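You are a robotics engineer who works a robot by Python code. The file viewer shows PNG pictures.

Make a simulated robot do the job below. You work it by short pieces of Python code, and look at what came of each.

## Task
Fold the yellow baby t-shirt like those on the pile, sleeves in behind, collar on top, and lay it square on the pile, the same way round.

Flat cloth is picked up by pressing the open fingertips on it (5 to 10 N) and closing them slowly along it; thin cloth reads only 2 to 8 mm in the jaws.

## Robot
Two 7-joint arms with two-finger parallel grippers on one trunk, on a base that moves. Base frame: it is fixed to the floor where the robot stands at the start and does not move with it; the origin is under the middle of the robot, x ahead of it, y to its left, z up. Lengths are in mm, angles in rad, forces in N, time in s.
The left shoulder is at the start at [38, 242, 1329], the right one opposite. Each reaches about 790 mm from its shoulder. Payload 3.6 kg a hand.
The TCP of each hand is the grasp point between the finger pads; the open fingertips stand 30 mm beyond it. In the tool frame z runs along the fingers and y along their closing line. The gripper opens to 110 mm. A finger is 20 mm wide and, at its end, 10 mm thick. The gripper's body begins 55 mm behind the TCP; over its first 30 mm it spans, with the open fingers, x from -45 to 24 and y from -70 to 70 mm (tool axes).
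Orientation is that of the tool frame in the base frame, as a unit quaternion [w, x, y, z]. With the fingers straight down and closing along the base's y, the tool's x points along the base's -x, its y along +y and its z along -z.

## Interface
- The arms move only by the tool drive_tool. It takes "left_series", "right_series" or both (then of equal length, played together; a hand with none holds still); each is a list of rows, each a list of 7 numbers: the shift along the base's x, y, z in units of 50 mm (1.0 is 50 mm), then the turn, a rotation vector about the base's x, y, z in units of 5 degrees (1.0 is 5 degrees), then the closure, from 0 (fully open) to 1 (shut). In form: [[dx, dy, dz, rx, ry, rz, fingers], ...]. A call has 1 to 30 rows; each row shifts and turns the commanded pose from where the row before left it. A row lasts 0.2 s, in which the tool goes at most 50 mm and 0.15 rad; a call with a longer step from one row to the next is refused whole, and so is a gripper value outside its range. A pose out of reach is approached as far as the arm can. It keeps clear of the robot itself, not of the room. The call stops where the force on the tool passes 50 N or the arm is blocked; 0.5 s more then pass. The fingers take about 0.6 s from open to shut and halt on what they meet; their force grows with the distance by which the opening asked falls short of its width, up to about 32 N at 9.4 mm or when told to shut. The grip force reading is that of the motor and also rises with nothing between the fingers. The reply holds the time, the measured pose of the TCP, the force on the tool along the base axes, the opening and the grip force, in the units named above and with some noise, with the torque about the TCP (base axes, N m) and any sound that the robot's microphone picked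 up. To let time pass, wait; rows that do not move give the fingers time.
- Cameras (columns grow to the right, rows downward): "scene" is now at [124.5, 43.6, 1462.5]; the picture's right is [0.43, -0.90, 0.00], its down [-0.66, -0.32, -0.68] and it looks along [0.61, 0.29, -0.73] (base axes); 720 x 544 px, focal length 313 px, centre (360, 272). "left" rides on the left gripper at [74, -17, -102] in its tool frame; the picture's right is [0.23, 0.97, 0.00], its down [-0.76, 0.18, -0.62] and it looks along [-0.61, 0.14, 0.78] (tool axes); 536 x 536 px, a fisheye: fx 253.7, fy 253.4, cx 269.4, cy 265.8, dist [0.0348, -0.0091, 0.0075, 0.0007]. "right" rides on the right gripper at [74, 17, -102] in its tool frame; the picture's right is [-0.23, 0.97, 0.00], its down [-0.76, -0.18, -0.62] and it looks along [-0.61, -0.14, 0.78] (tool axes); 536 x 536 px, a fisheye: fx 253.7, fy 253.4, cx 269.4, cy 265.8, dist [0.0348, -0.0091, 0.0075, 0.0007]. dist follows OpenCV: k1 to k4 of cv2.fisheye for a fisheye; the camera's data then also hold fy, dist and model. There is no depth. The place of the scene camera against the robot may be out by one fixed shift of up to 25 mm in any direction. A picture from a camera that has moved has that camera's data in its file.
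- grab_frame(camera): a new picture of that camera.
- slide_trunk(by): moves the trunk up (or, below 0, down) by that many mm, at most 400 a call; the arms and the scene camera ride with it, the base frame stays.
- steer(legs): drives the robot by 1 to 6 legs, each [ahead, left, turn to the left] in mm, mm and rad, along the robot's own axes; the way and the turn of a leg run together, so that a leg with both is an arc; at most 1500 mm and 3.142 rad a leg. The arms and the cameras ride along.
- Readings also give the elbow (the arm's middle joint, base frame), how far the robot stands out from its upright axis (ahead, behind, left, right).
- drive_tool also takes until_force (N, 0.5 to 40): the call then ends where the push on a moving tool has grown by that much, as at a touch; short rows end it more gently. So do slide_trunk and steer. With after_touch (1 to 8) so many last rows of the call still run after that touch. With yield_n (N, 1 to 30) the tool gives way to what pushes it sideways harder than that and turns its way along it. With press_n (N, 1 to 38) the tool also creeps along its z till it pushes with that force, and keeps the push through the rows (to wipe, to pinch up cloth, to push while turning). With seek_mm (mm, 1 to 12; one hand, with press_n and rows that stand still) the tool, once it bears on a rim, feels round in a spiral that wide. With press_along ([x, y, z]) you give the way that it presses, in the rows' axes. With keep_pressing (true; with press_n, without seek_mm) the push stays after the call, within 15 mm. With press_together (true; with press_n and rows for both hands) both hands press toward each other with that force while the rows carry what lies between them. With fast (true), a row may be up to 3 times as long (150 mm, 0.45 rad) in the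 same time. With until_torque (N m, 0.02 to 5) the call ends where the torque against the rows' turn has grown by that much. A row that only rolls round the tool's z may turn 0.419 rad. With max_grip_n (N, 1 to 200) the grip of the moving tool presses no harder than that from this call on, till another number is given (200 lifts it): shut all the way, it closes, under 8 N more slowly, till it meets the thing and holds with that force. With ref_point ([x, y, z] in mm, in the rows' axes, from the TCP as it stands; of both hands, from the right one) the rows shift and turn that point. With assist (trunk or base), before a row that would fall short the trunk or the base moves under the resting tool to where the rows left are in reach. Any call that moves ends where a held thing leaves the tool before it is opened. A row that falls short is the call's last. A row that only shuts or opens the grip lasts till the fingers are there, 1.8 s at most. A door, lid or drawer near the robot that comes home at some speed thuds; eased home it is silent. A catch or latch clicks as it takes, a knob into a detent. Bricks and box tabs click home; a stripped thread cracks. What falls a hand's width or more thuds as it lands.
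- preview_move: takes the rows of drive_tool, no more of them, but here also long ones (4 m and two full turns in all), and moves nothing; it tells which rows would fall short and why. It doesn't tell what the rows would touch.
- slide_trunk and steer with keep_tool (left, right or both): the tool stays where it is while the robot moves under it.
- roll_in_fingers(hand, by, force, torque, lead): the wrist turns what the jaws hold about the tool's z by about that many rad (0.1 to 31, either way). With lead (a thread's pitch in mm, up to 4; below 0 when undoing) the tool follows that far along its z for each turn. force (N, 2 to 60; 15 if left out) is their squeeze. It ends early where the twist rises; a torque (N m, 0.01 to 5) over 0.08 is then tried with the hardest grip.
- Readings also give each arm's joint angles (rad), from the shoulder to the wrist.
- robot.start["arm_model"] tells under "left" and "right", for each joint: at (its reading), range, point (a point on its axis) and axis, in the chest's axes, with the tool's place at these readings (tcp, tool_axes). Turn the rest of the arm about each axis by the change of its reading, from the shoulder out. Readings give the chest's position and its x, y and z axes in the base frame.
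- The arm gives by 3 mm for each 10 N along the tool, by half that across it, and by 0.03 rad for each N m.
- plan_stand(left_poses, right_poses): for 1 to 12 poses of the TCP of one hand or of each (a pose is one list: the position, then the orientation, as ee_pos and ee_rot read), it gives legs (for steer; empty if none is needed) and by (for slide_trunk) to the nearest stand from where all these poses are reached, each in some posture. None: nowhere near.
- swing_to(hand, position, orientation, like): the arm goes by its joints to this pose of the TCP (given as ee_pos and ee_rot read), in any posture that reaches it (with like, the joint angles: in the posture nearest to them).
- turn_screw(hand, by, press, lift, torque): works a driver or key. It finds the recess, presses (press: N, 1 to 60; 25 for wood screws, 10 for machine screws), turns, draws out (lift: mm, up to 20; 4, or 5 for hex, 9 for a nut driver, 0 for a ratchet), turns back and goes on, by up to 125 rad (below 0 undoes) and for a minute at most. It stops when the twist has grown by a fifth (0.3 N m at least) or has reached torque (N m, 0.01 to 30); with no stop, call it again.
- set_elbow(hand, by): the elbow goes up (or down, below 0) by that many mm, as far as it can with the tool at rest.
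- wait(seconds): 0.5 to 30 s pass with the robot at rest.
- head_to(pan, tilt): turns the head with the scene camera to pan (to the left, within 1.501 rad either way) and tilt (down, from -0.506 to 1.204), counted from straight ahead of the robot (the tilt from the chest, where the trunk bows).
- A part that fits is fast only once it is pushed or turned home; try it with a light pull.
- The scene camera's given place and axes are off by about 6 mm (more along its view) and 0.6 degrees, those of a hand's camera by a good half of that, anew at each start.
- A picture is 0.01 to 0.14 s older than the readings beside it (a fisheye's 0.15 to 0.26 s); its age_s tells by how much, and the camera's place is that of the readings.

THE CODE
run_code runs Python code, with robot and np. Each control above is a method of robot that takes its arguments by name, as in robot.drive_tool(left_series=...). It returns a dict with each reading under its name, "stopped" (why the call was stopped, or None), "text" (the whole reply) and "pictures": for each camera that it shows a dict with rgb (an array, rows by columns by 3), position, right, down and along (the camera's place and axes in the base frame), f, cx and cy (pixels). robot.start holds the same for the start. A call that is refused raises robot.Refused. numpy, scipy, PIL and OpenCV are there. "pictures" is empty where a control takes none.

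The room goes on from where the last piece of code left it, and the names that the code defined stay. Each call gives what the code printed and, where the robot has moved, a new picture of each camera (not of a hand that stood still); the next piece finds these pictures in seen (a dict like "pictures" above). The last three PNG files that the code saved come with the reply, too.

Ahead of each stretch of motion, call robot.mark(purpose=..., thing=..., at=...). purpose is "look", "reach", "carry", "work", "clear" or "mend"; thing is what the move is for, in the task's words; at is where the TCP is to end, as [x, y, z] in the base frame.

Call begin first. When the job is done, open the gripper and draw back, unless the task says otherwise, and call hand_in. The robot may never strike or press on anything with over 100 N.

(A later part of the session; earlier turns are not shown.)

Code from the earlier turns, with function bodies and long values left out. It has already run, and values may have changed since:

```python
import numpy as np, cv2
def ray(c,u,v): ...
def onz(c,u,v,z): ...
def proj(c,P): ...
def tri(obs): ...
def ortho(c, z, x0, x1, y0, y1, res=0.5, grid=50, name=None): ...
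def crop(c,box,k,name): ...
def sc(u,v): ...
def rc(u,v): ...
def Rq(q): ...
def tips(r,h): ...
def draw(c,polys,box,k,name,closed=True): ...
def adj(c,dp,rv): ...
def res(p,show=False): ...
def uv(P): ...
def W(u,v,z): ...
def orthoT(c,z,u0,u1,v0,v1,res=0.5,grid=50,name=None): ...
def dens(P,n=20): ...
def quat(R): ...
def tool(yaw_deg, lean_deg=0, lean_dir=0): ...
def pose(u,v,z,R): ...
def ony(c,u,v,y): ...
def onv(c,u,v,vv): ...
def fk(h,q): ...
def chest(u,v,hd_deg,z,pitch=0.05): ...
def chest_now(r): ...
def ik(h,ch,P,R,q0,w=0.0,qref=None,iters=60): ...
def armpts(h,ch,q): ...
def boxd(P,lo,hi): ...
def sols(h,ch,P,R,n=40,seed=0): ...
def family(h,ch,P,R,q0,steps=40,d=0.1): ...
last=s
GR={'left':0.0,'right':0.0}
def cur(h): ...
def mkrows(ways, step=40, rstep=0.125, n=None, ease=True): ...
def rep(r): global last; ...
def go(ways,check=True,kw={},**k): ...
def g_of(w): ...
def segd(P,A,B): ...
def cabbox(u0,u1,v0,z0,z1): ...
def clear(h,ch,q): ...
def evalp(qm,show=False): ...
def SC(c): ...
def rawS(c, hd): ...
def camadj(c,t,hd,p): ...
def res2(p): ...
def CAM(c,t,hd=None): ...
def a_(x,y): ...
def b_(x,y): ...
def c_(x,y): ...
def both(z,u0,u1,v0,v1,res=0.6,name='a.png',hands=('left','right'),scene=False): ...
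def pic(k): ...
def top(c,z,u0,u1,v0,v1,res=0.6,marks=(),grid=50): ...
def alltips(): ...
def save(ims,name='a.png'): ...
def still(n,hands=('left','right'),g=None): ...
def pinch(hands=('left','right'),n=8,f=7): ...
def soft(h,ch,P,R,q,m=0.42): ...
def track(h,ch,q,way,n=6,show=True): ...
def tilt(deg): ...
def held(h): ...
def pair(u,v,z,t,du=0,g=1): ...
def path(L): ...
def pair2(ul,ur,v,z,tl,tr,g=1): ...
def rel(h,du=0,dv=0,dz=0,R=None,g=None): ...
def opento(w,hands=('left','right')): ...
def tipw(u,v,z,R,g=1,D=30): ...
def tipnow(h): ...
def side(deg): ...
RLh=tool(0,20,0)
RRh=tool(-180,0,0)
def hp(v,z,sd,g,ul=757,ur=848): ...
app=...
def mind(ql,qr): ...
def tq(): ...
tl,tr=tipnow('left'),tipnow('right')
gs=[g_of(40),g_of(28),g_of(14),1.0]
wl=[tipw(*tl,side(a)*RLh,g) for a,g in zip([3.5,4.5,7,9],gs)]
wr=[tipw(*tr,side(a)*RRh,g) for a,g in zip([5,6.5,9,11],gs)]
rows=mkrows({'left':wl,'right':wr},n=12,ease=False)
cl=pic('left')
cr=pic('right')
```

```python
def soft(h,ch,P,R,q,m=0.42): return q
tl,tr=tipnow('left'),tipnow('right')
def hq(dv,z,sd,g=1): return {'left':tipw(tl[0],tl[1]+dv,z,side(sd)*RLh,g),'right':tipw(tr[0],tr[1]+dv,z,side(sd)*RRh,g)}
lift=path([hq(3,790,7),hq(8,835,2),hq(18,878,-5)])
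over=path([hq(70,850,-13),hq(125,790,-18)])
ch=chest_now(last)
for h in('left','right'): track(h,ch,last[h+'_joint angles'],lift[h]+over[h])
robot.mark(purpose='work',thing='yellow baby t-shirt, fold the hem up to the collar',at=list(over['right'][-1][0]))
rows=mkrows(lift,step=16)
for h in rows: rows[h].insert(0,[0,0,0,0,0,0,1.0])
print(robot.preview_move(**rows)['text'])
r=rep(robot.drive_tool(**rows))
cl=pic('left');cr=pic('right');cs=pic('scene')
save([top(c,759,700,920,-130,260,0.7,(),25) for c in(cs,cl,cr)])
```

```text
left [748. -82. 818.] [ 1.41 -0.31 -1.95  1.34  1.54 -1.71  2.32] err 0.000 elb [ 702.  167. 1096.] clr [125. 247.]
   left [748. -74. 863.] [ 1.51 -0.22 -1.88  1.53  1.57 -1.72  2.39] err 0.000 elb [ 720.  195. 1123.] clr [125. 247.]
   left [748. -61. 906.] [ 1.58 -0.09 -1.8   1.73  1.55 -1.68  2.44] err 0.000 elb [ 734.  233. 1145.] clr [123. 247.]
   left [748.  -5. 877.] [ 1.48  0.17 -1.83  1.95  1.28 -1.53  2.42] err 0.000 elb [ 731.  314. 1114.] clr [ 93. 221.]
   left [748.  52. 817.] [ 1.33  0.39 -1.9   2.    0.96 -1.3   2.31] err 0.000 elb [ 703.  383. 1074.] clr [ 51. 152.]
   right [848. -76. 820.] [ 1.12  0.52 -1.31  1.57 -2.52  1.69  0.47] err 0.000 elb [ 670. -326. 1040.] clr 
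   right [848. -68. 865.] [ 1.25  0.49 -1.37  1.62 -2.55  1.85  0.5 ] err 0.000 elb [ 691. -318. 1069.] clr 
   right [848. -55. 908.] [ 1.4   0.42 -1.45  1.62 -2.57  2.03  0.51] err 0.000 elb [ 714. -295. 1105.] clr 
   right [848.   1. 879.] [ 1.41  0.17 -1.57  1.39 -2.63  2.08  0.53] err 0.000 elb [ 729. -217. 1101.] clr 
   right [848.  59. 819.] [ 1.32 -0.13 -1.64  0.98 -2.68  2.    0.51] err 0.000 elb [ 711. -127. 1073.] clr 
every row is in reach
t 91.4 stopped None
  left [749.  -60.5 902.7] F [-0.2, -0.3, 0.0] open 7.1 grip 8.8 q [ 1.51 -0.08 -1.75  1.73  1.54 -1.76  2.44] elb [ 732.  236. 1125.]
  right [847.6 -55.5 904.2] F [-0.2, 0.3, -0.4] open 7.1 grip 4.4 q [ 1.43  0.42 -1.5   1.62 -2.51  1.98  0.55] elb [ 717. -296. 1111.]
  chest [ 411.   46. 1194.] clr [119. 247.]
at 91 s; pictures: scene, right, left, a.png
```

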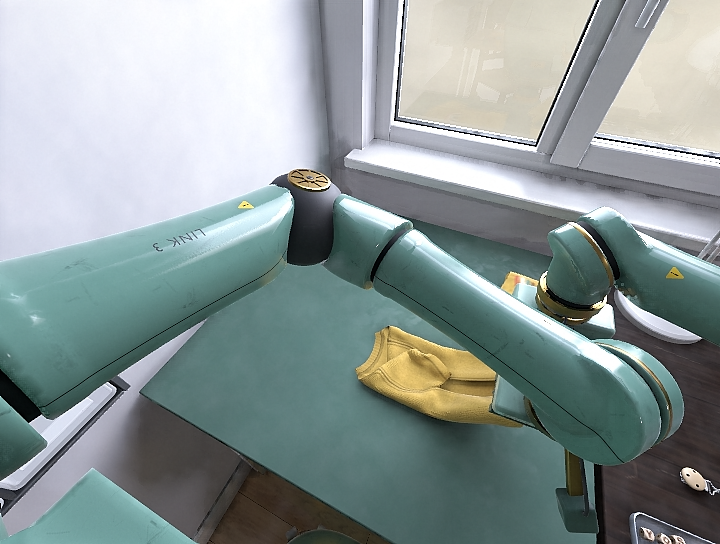

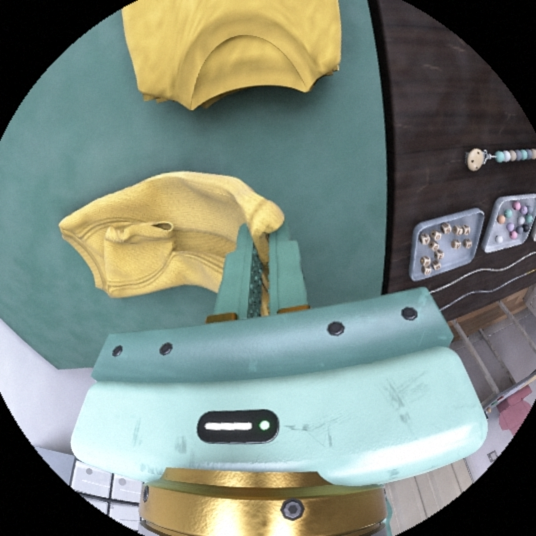

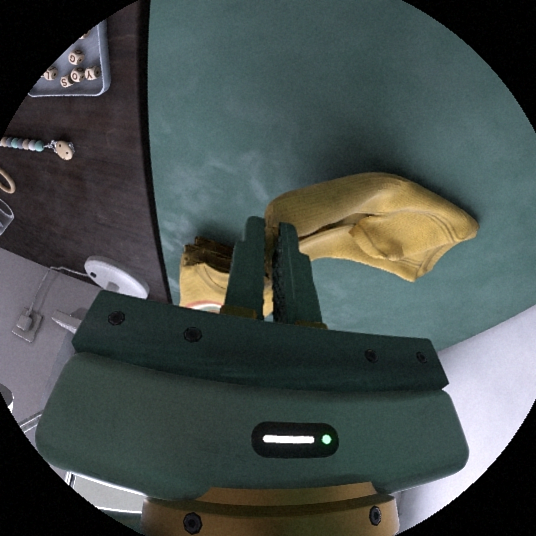

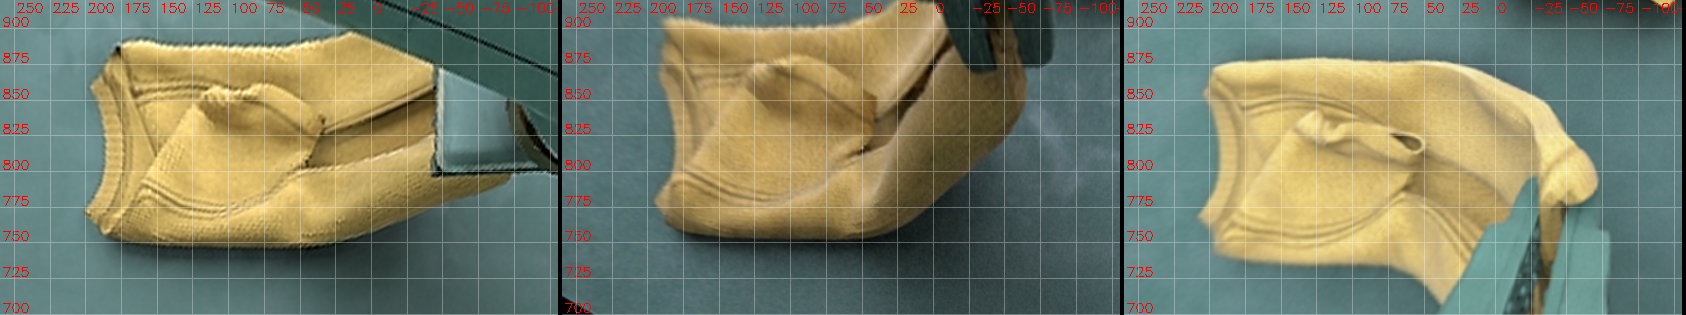

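```python
drag=path([hq(-40,880,0),hq(-100,882,5)])
over=path([hq(-60,890,0),hq(-10,880,-6),hq(50,845,-12),hq(95,790,-16)])
ch=chest_now(last)
for h in('left','right'): track(h,ch,last[h+'_joint angles'],drag[h]+over[h])
r=go(drag,step=24)
cl=pic('left');cr=pic('right');cs=pic('scene')
save([top(c,759,700,920,-190,200,0.7,(),25) for c in(cs,cl,cr)])
```

```text
left [ 748. -121.  908.] [ 1.52 -0.32 -1.75  1.43  1.63 -1.82  2.38] err 0.000 elb [ 711.  163. 1131.] clr [122. 247.]
   left [ 748. -184.  910.] [ 1.32 -0.37 -1.57  1.05  1.54 -2.07  2.28] err 0.432 elb [ 690.  148. 1085.] clr [125. 247.]
   left [ 748. -141.  918.] [ 1.35 -0.37 -1.56  1.34  1.55 -2.05  2.36] err 0.361 elb [ 692.  148. 1091.] clr [125. 247.]
   left [748. -88. 908.] [ 1.31 -0.13 -1.56  1.65  1.46 -1.98  2.41] err 0.000 elb [ 711.  218. 1072.] clr [114. 247.]
   left [748. -25. 873.] [ 1.2   0.13 -1.58  1.88  1.26 -1.82  2.33] err 0.000 elb [ 703.  300. 1039.] clr [ 81. 235.]
   left [748.  21. 817.] [ 1.08  0.32 -1.62  1.93  1.01 -1.57  2.19] err 0.000 elb [ 676.  359. 1011.] clr [ 49. 176.]
   right [ 848. -115.  910.] [ 1.39  0.63 -1.43  1.73 -2.45  1.9   0.47] err 0.000 elb [ 688. -356. 1110.] clr 
   right [ 848. -178.  912.] [ 1.33  0.83 -1.35  1.77 -2.34  1.8   0.35] err 0.000 elb [ 650. -405. 1111.] clr 
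   right [ 848. -135.  920.] [ 1.4   0.69 -1.42  1.75 -2.43  1.91  0.43] err 0.000 elb [ 680. -371. 1117.] clr 
   right [848. -82. 910.] [ 1.44  0.49 -1.51  1.66 -2.51  1.99  0.51] err 0.000 elb [ 710. -316. 1117.] clr 
   right [848. -19. 874.] [ 1.43  0.24 -1.6   1.45 -2.58  2.02  0.57] err 0.000 elb [ 728. -240. 1103.] clr 
   right [848.  28. 819.] [ 1.34  0.01 -1.66  1.15 -2.63  1.96  0.57] err 0.000 elb [ 721. -169. 1075.] clr 
NOT MOVED: left hand would fall short: row 5, 6, 7 (row 5: joint 2 at its end (1 is at the shoulder); short by 7.0 mm and 0.017 rad; no clear posture reaches the last pose from here; it does with the base 0.0 mm ahead and -100.0 to the left; it does with the tool turned by [-0.244, -0.052, -0.087] rad about the base axes; with assist the robot looks for a place from which the rows are in reach)
at 91 s; pictures: scene, a.png
```

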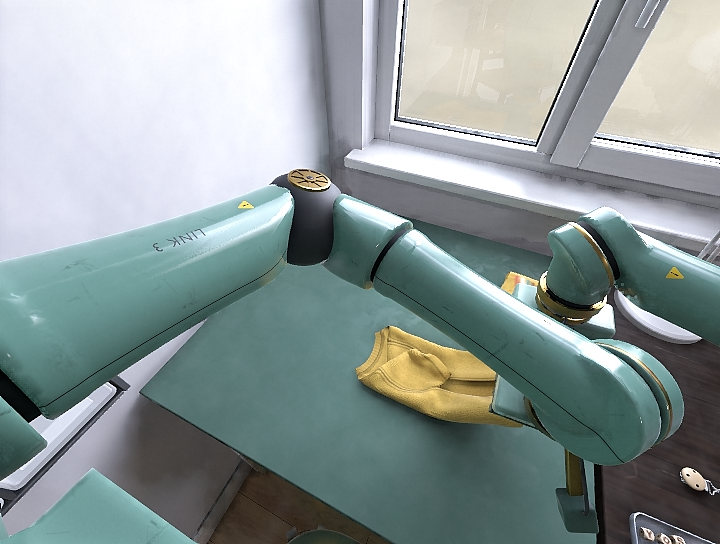

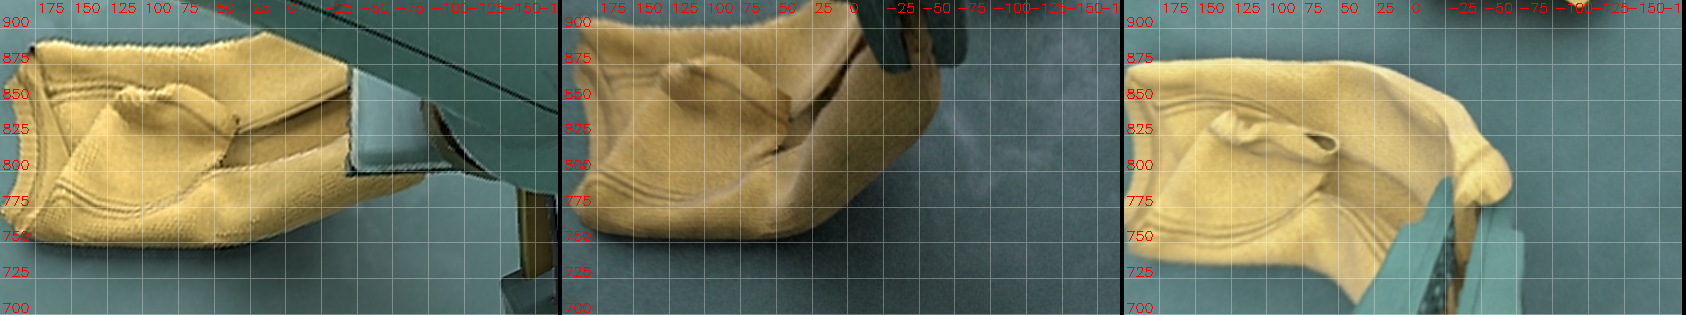

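```python
drag=path([hq(-40,878,-10),hq(-100,880,-16)])
over=path([hq(-50,890,-16),hq(0,880,-16),hq(55,842,-16),hq(95,790,-16)])
for h in('left','right'): track(h,ch,last[h+'_joint angles'],drag[h]+over[h])
r=go(drag,step=24)
cl=pic('left');cr=pic('right');cs=pic('scene')
save([top(c,759,700,920,-190,200,0.7,(),25) for c in(cs,cl,cr)])
```

```text
left [ 748. -116.  906.] [ 1.47 -0.19 -1.71  1.58  1.45 -1.69  2.39] err 0.000 elb [ 721.  200. 1114.] clr [120. 247.]
   left [ 748. -174.  907.] [ 1.41 -0.32 -1.68  1.4   1.35 -1.57  2.32] err 0.000 elb [ 704.  163. 1104.] clr [125. 247.]
   left [ 748. -124.  917.] [ 1.45 -0.15 -1.68  1.63  1.38 -1.62  2.39] err 0.000 elb [ 723.  212. 1110.] clr [122. 247.]
   left [748. -74. 907.] [ 1.44  0.   -1.7   1.81  1.34 -1.61  2.42] err 0.000 elb [ 730.  260. 1105.] clr [108. 247.]
   left [748. -19. 869.] [ 1.38  0.17 -1.76  1.93  1.2  -1.54  2.39] err 0.000 elb [ 723.  314. 1084.] clr [ 84. 221.]
   left [748.  21. 817.] [ 1.28  0.29 -1.83  1.93  1.03 -1.42  2.31] err 0.000 elb [ 706.  351. 1057.] clr [ 60. 184.]
   right [ 848. -110.  908.] [ 1.48  0.53 -1.56  1.68 -2.53  2.02  0.49] err 0.000 elb [ 707. -328. 1126.] clr 
   right [ 848. -167.  909.] [ 1.53  0.63 -1.64  1.72 -2.56  2.05  0.42] err 0.000 elb [ 696. -356. 1141.] clr 
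   right [ 848. -117.  919.] [ 1.55  0.5  -1.64  1.67 -2.55  2.11  0.47] err 0.000 elb [ 715. -319. 1142.] clr 
   right [848. -67. 909.] [ 1.52  0.35 -1.63  1.57 -2.57  2.11  0.51] err 0.000 elb [ 728. -275. 1133.] clr 
   right [848. -12. 871.] [ 1.44  0.17 -1.64  1.39 -2.6   2.06  0.55] err 0.000 elb [ 732. -219. 1106.] clr 
   right [848.  28. 819.] [ 1.33  0.01 -1.65  1.15 -2.63  1.96  0.56] err 0.000 elb [ 720. -169. 1074.] clr 
t 93.3 stopped None
  left [ 748.9 -173.5  907.2] F [-0.1, -0.3, 0.1] open 7.1 grip 8.1 q [ 1.41 -0.32 -1.67  1.4   1.36 -1.57  2.31] elb [ 703.  164. 1104.]
  right [ 848.4 -167.1  908.2] F [-0.2, 0.3, -0.4] open 7.1 grip 3.7 q [ 1.54  0.63 -1.65  1.72 -2.55  2.04  0.43] elb [ 696. -356. 1142.]
  chest [ 411.   46. 1194.] clr [125. 247.]
at 93 s; pictures: scene, right, left, a.png
```

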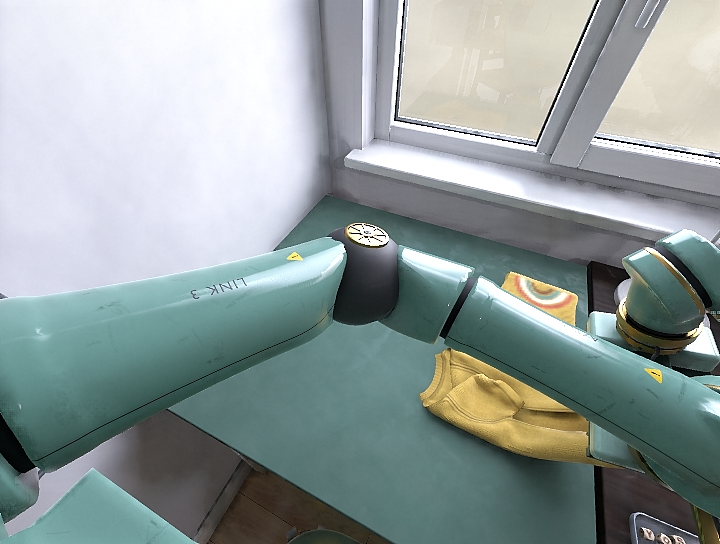

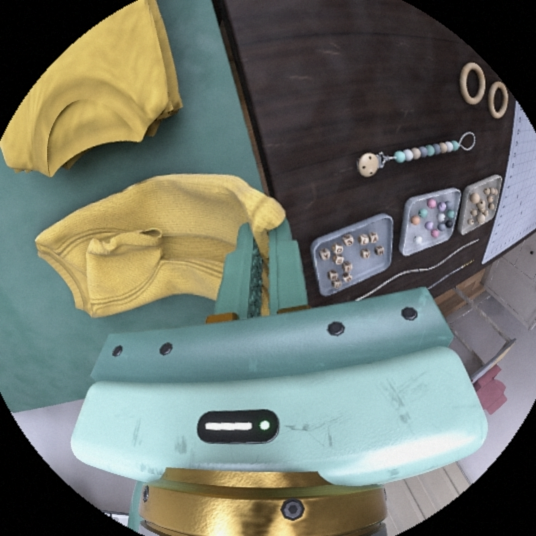

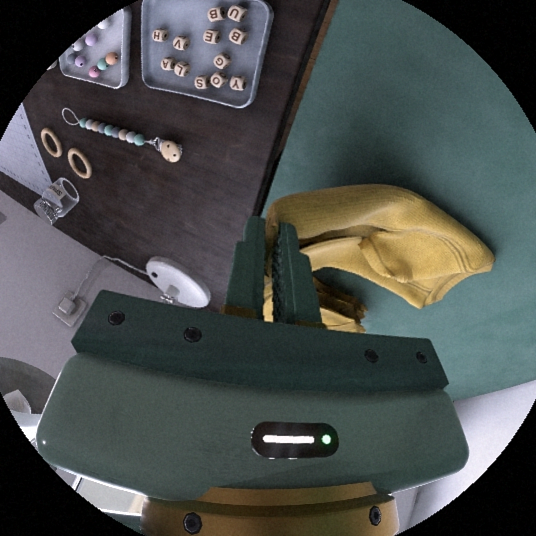

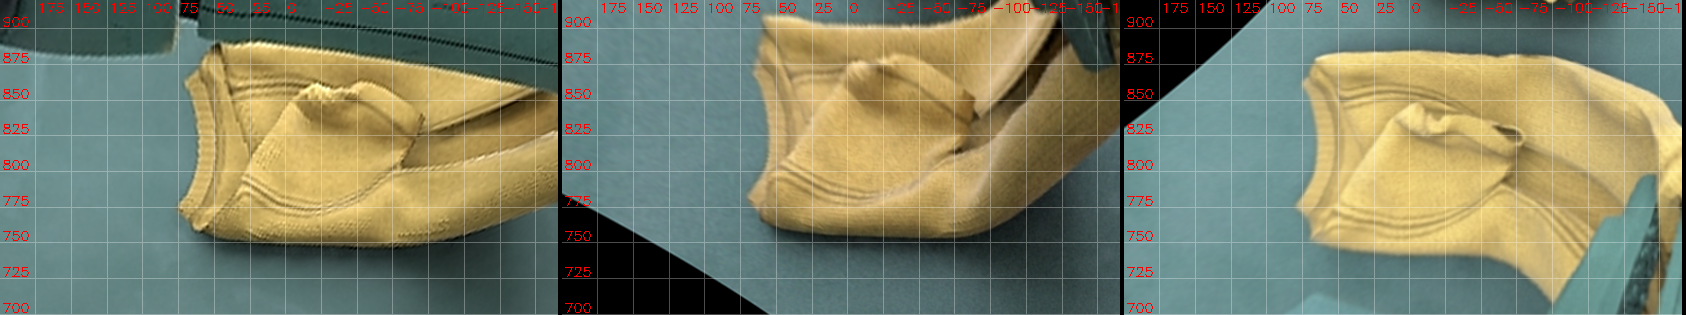

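```python
over=path([hq(-60,896,-16),hq(-15,897,-16),hq(35,872,-16)])
r=go(over,step=20)
cl=pic('left');cr=pic('right');cs=pic('scene')
save([top(c,759,700,920,-190,200,0.7,(),25) for c in(cs,cl,cr)])
F=family('left',ch,*cur('left'),last['left_joint angles'],steps=8)
for q in F[:9]:
    qe=track('left',ch,q,[hq(95,785,-18)['left']],show=False);print(q,armpts('left',ch,q)[3].round(),'-> end',qe,np.round(clear('left',ch,qe)))
```

```text
t 95.9 stopped None
  left [748.1 -38.6 899.8] F [0.4, -0.3, -0.1] open 7.1 grip 8.2 q [ 1.43  0.11 -1.71  1.91  1.3  -1.61  2.43] elb [ 729.  295. 1099.]
  right [847.8 -32.7 901.4] F [-0.5, 0.2, -0.3] open 7.1 grip 4.5 q [ 1.54  0.25 -1.68  1.5  -2.51  2.06  0.58] elb [ 735. -243. 1135.]
  chest [ 411.   46. 1194.] clr [ 95. 237.]
[ 1.86 -0.04 -2.1   1.91  1.31 -1.11  2.57] [ 740.  250. 1224.] -> end [ 1.65  0.12 -2.25  1.93  0.93 -1.04  2.62] [109. 231.]
[ 1.81 -0.01 -2.06  1.91  1.32 -1.18  2.55] [ 742.  258. 1209.] -> end [ 1.6   0.15 -2.2   1.93  0.94 -1.08  2.58] [103. 222.]
[ 1.76  0.01 -2.01  1.91  1.32 -1.24  2.54] [ 743.  266. 1194.] -> end [ 1.56  0.18 -2.15  1.93  0.95 -1.12  2.53] [ 96. 213.]
[ 1.71  0.04 -1.96  1.91  1.32 -1.31  2.52] [ 743.  273. 1178.] -> end [ 1.51  0.21 -2.1   1.93  0.96 -1.17  2.49] [ 89. 205.]
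[ 1.65  0.06 -1.91  1.91  1.32 -1.37  2.5 ] [ 742.  279. 1163.] -> end [ 1.46  0.24 -2.04  1.93  0.97 -1.21  2.45] [ 81. 198.]
[ 1.6   0.07 -1.87  1.91  1.32 -1.43  2.48] [ 740.  284. 1147.] -> end [ 1.41  0.26 -1.99  1.93  0.97 -1.25  2.41] [ 74. 191.]
[ 1.54  0.09 -1.82  1.91  1.31 -1.49  2.46] [ 738.  288. 1131.] -> end [ 1.36  0.28 -1.93  1.93  0.97 -1.3   2.37] [ 67. 185.]
[ 1.48  0.1  -1.76  1.91  1.31 -1.55  2.44] [ 734.  292. 1115.] -> end [ 1.3   0.3  -1.87  1.93  0.98 -1.34  2.33] [ 60. 180.]
[ 1.43  0.11 -1.71  1.91  1.31 -1.61  2.42] [ 730.  295. 1099.] -> end [ 1.25  0.32 -1.81  1.93  0.98 -1.38  2.29] [ 55. 176.]
at 96 s; pictures: scene, right, left, a.png
```

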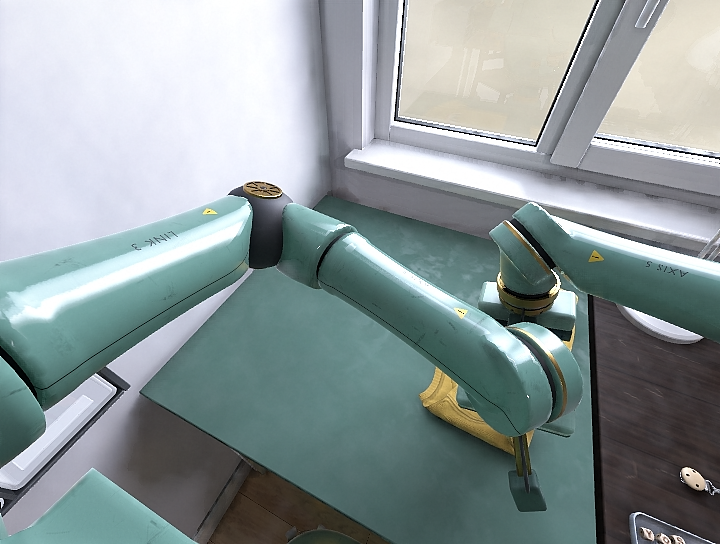

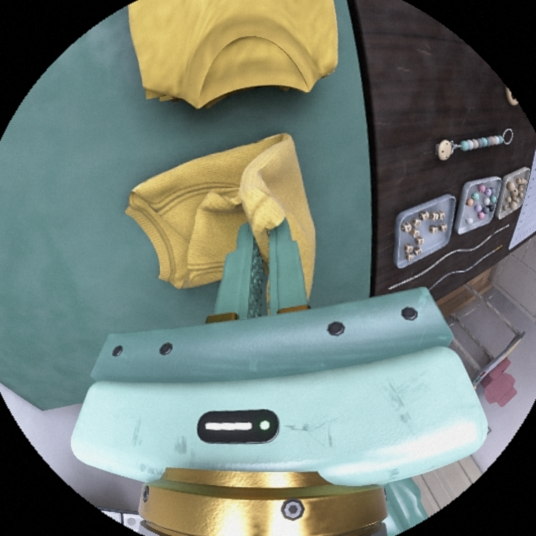

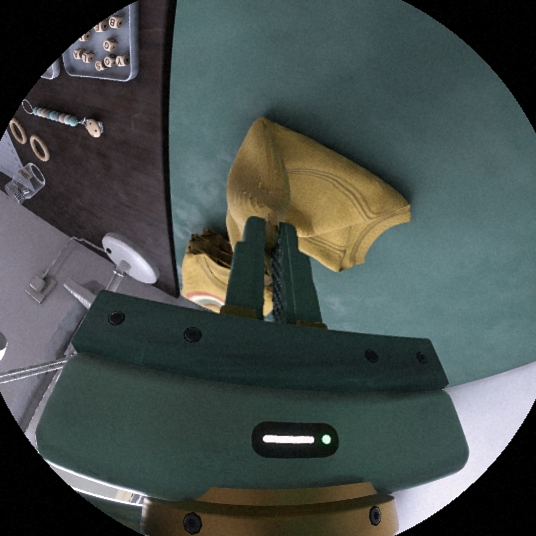

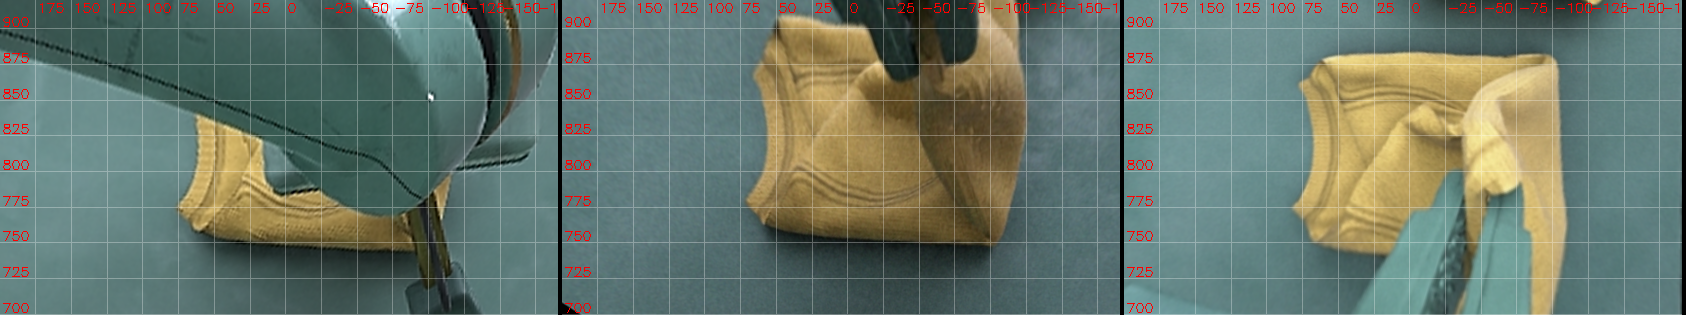

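```python
r=rep(robot.set_elbow(hand='left',by=110))
def hq(dv,z,sd,g=1,du=0): return {'left':tipw(tl[0]+du,tl[1]+dv,z,side(sd)*RLh,g),'right':tipw(tr[0]+du,tr[1]+dv,z,side(sd)*RRh,g)}
down=path([hq(68,838,-18,du=4),hq(88,805,-21,du=7),hq(94,786,-22,du=8)])
ch=chest_now(last)
for h in('left','right'): qe=track(h,ch,last[h+'_joint angles'],down[h])
qe=track('left',ch,last['left_joint angles'],down['left'],show=False)
if clear('left',ch,qe)[0]>85:
    r=go(down,step=15)
    cl=pic('left');cr=pic('right');cs=pic('scene')
    save([top(c,765,700,920,-150,130,0.5,alltips(),25) for c in(cl,cr)])
    crop(cl,(130,90,420,320),4,'b.png');crop(cr,(130,90,420,320),4,'c.png')
```

```text
t 97.2 stopped None
  left [748.9 -38.3 899. ] F [0.2, -0.3, 0.0] open 7.1 grip 7.5 q [ 1.83 -0.03 -2.07  1.91  1.31 -1.16  2.56] elb [ 741.  255. 1214.]
  right [848.  -32.4 901.6] F [-0.5, 0.3, -0.5] open 7.1 grip 4.7 q [ 1.54  0.25 -1.68  1.5  -2.51  2.06  0.58] elb [ 735. -243. 1135.]
  chest [ 412.   46. 1194.] clr [125. 247.]
   left [752.  -5. 865.] [ 1.74  0.09 -2.14  1.96  1.12 -1.11  2.58] err 0.000 elb [ 744.  291. 1185.] clr [121. 239.]
   left [755.  17. 831.] [ 1.64  0.18 -2.18  1.96  0.93 -1.04  2.57] err 0.000 elb [ 740.  320. 1153.] clr [104. 215.]
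   left [756.  23. 812.] [ 1.59  0.2  -2.19  1.93  0.85 -1.    2.57] err 0.000 elb [ 736.  328. 1136.] clr [ 97. 207.]
   right [852.   2. 867.] [ 1.48  0.09 -1.71  1.3  -2.54  2.03  0.57] err 0.000 elb [ 735. -196. 1114.] clr 
   right [855.  23. 833.] [ 1.42 -0.04 -1.75  1.1  -2.56  2.    0.55] err 0.000 elb [ 727. -154. 1096.] clr 
   right [856.  30. 814.] [ 1.38 -0.1  -1.77  0.99 -2.57  1.97  0.53] err 0.000 elb [ 720. -136. 1084.] clr 
t 100.0 stopped None
  left [756.   23.5 812.8] F [0.5, -0.2, 0.1] open 6.8 grip 8.2 q [ 1.52  0.25 -2.12  1.93  0.87 -1.06  2.5 ] elb [ 730.  341. 1119.]
  right [855.8  30.1 814.2] F [-0.5, 0.4, -0.5] open 7.1 grip 4.5 q [ 1.42 -0.11 -1.86  0.99 -2.44  1.9   0.58] elb [ 722. -133. 1097.]
  chest [ 411.   46. 1194.] clr [ 86. 195.]
at 100 s; pictures: scene, right, left, a.png, b.png, c.png
```

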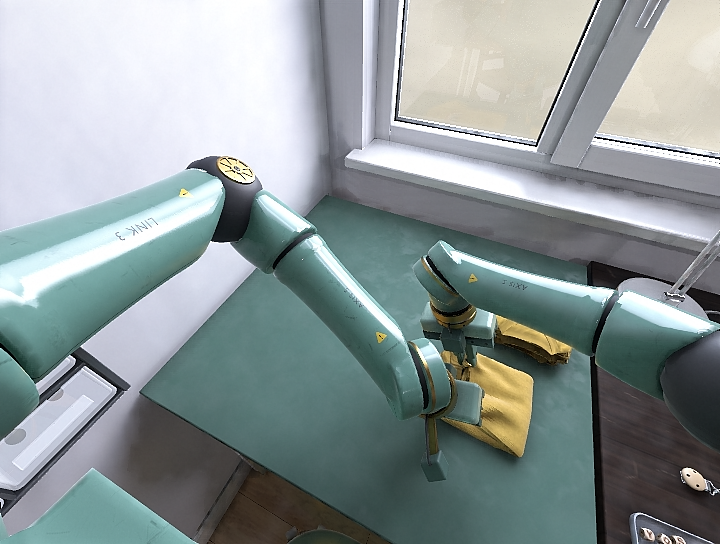

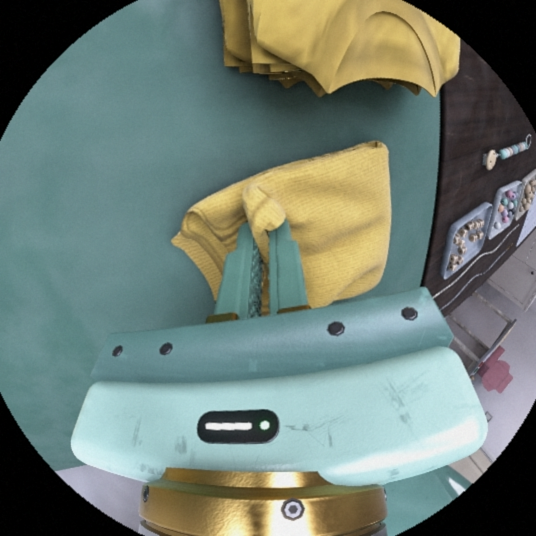

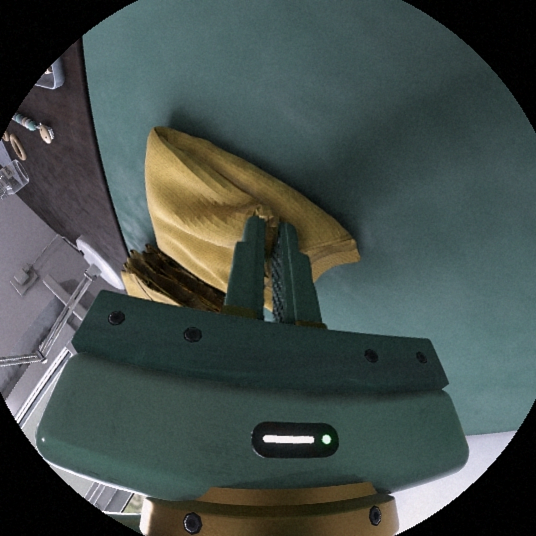

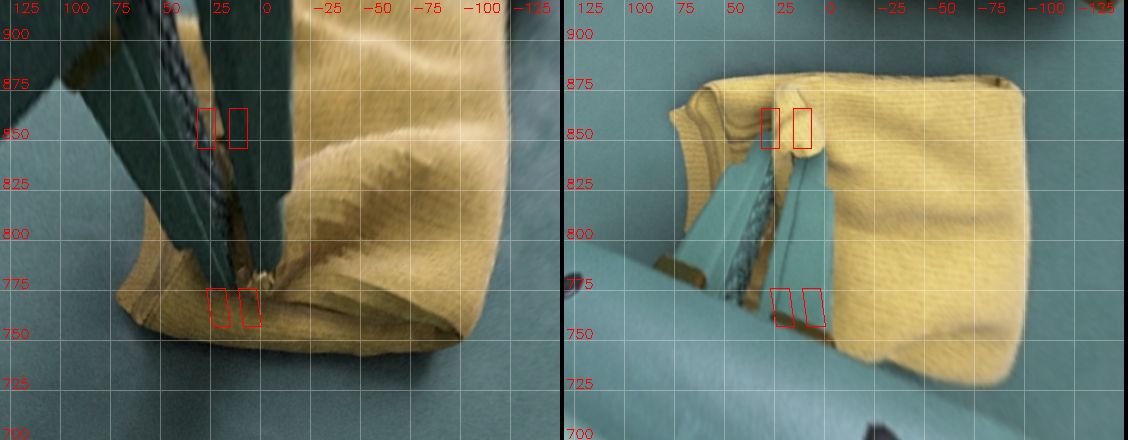

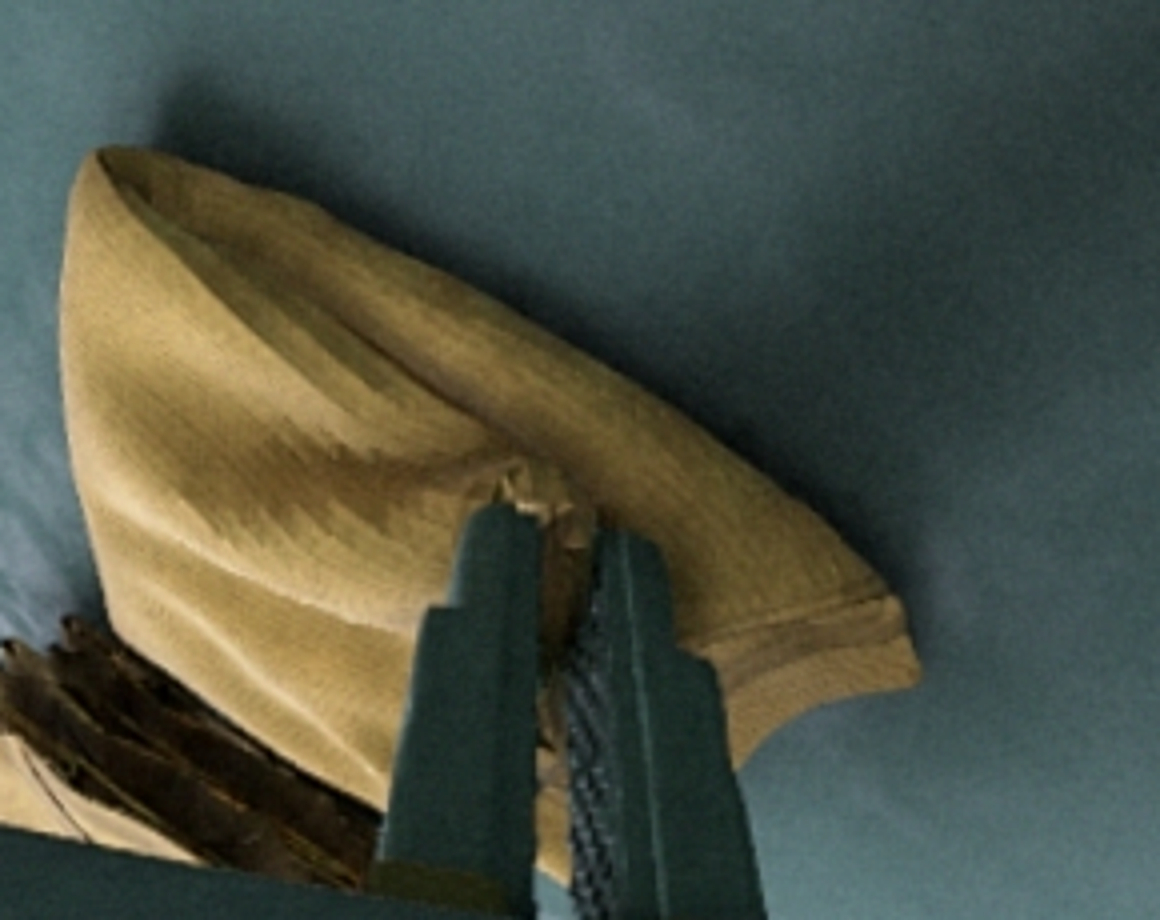

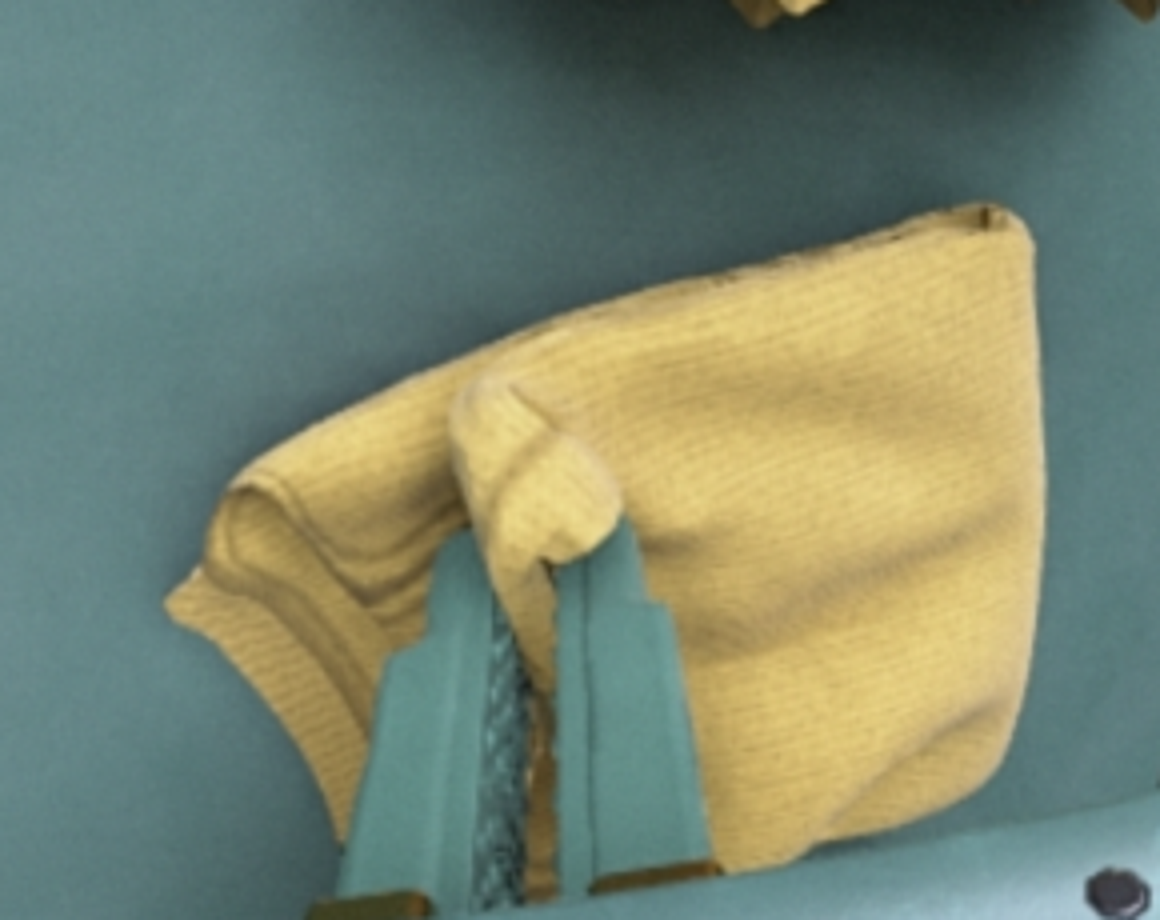

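```python
robot.mark(purpose='clear',thing='yellow baby t-shirt, hem',at=list(W(850,45,880)))
opento(20)
g=g_of(20)
off=path([hq(108,792,-18,g,8),hq(122,808,-12,g,8),hq(124,850,-4,g,8)])
ch=chest_now(last)
for h in('left','right'): track(h,ch,last[h+'_joint angles'],off[h])
r=go(off,step=16)
cl=pic('left');cr=pic('right');cs=pic('scene')
save([top(c,772,700,920,-150,130,0.5,(),25) for c in(cs,cl,cr)])
crop(cl,(100,90,390,320),4,'b.png');crop(cr,(130,90,420,320),4,'c.png')
```

```text
t 100.5 stopped None
  left [755.2  22.5 812.4] F [0.1, -0.4, -0.1] open 20.1 grip 0.1 q [ 1.52  0.24 -2.12  1.93  0.87 -1.06  2.5 ] elb [ 731.  340. 1118.]
  right [856.   29.8 813.6] F [-0.4, 0.4, -0.5] open 20.1 grip 0.1 q [ 1.42 -0.11 -1.86  0.99 -2.44  1.9   0.58] elb [ 723. -132. 1096.]
  chest [ 411.   46. 1194.] clr [ 86. 195.]
   left [756.  35. 819.] [ 1.57  0.24 -2.14  1.95  0.96 -1.11  2.49] err 0.000 elb [ 734.  338. 1134.] clr [ 87. 196.]
   left [756.  47. 836.] [ 1.66  0.2  -2.15  1.98  1.12 -1.2   2.48] err 0.000 elb [ 739.  327. 1159.] clr [ 95. 199.]
   left [756.  45. 878.] [ 1.81  0.11 -2.13  2.    1.4  -1.32  2.47] err 0.000 elb [ 743.  299. 1207.] clr [108. 213.]
   right [856.  42. 821.] [ 1.42 -0.09 -1.81  1.02 -2.43  1.87  0.6 ] err 0.000 elb [ 724. -139. 1097.] clr 
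   right [856.  53. 837.] [ 1.43 -0.03 -1.73  1.11 -2.41  1.83  0.64] err 0.000 elb [ 728. -155. 1101.] clr 
   right [856.  51. 880.] [ 1.47  0.09 -1.63  1.3  -2.37  1.81  0.67] err 0.000 elb [ 735. -195. 1115.] clr 
t 102.4 stopped None
  left [757.4  45.1 878.2] F [-0.3, -0.4, 0.1] open 20.1 grip 0.1 q [ 1.8   0.13 -2.12  2.    1.4  -1.33  2.46] elb [ 743.  303. 1204.]
  right [856.3  50.7 880.2] F [0.1, 0.2, -0.2] open 20.1 grip 0.1 q [ 1.48  0.09 -1.64  1.31 -2.36  1.8   0.67] elb [ 735. -195. 1117.]
  chest [ 411.   46. 1194.] clr [123. 232.]
at 102 s; pictures: scene, right, left, a.png, b.png, c.png
```

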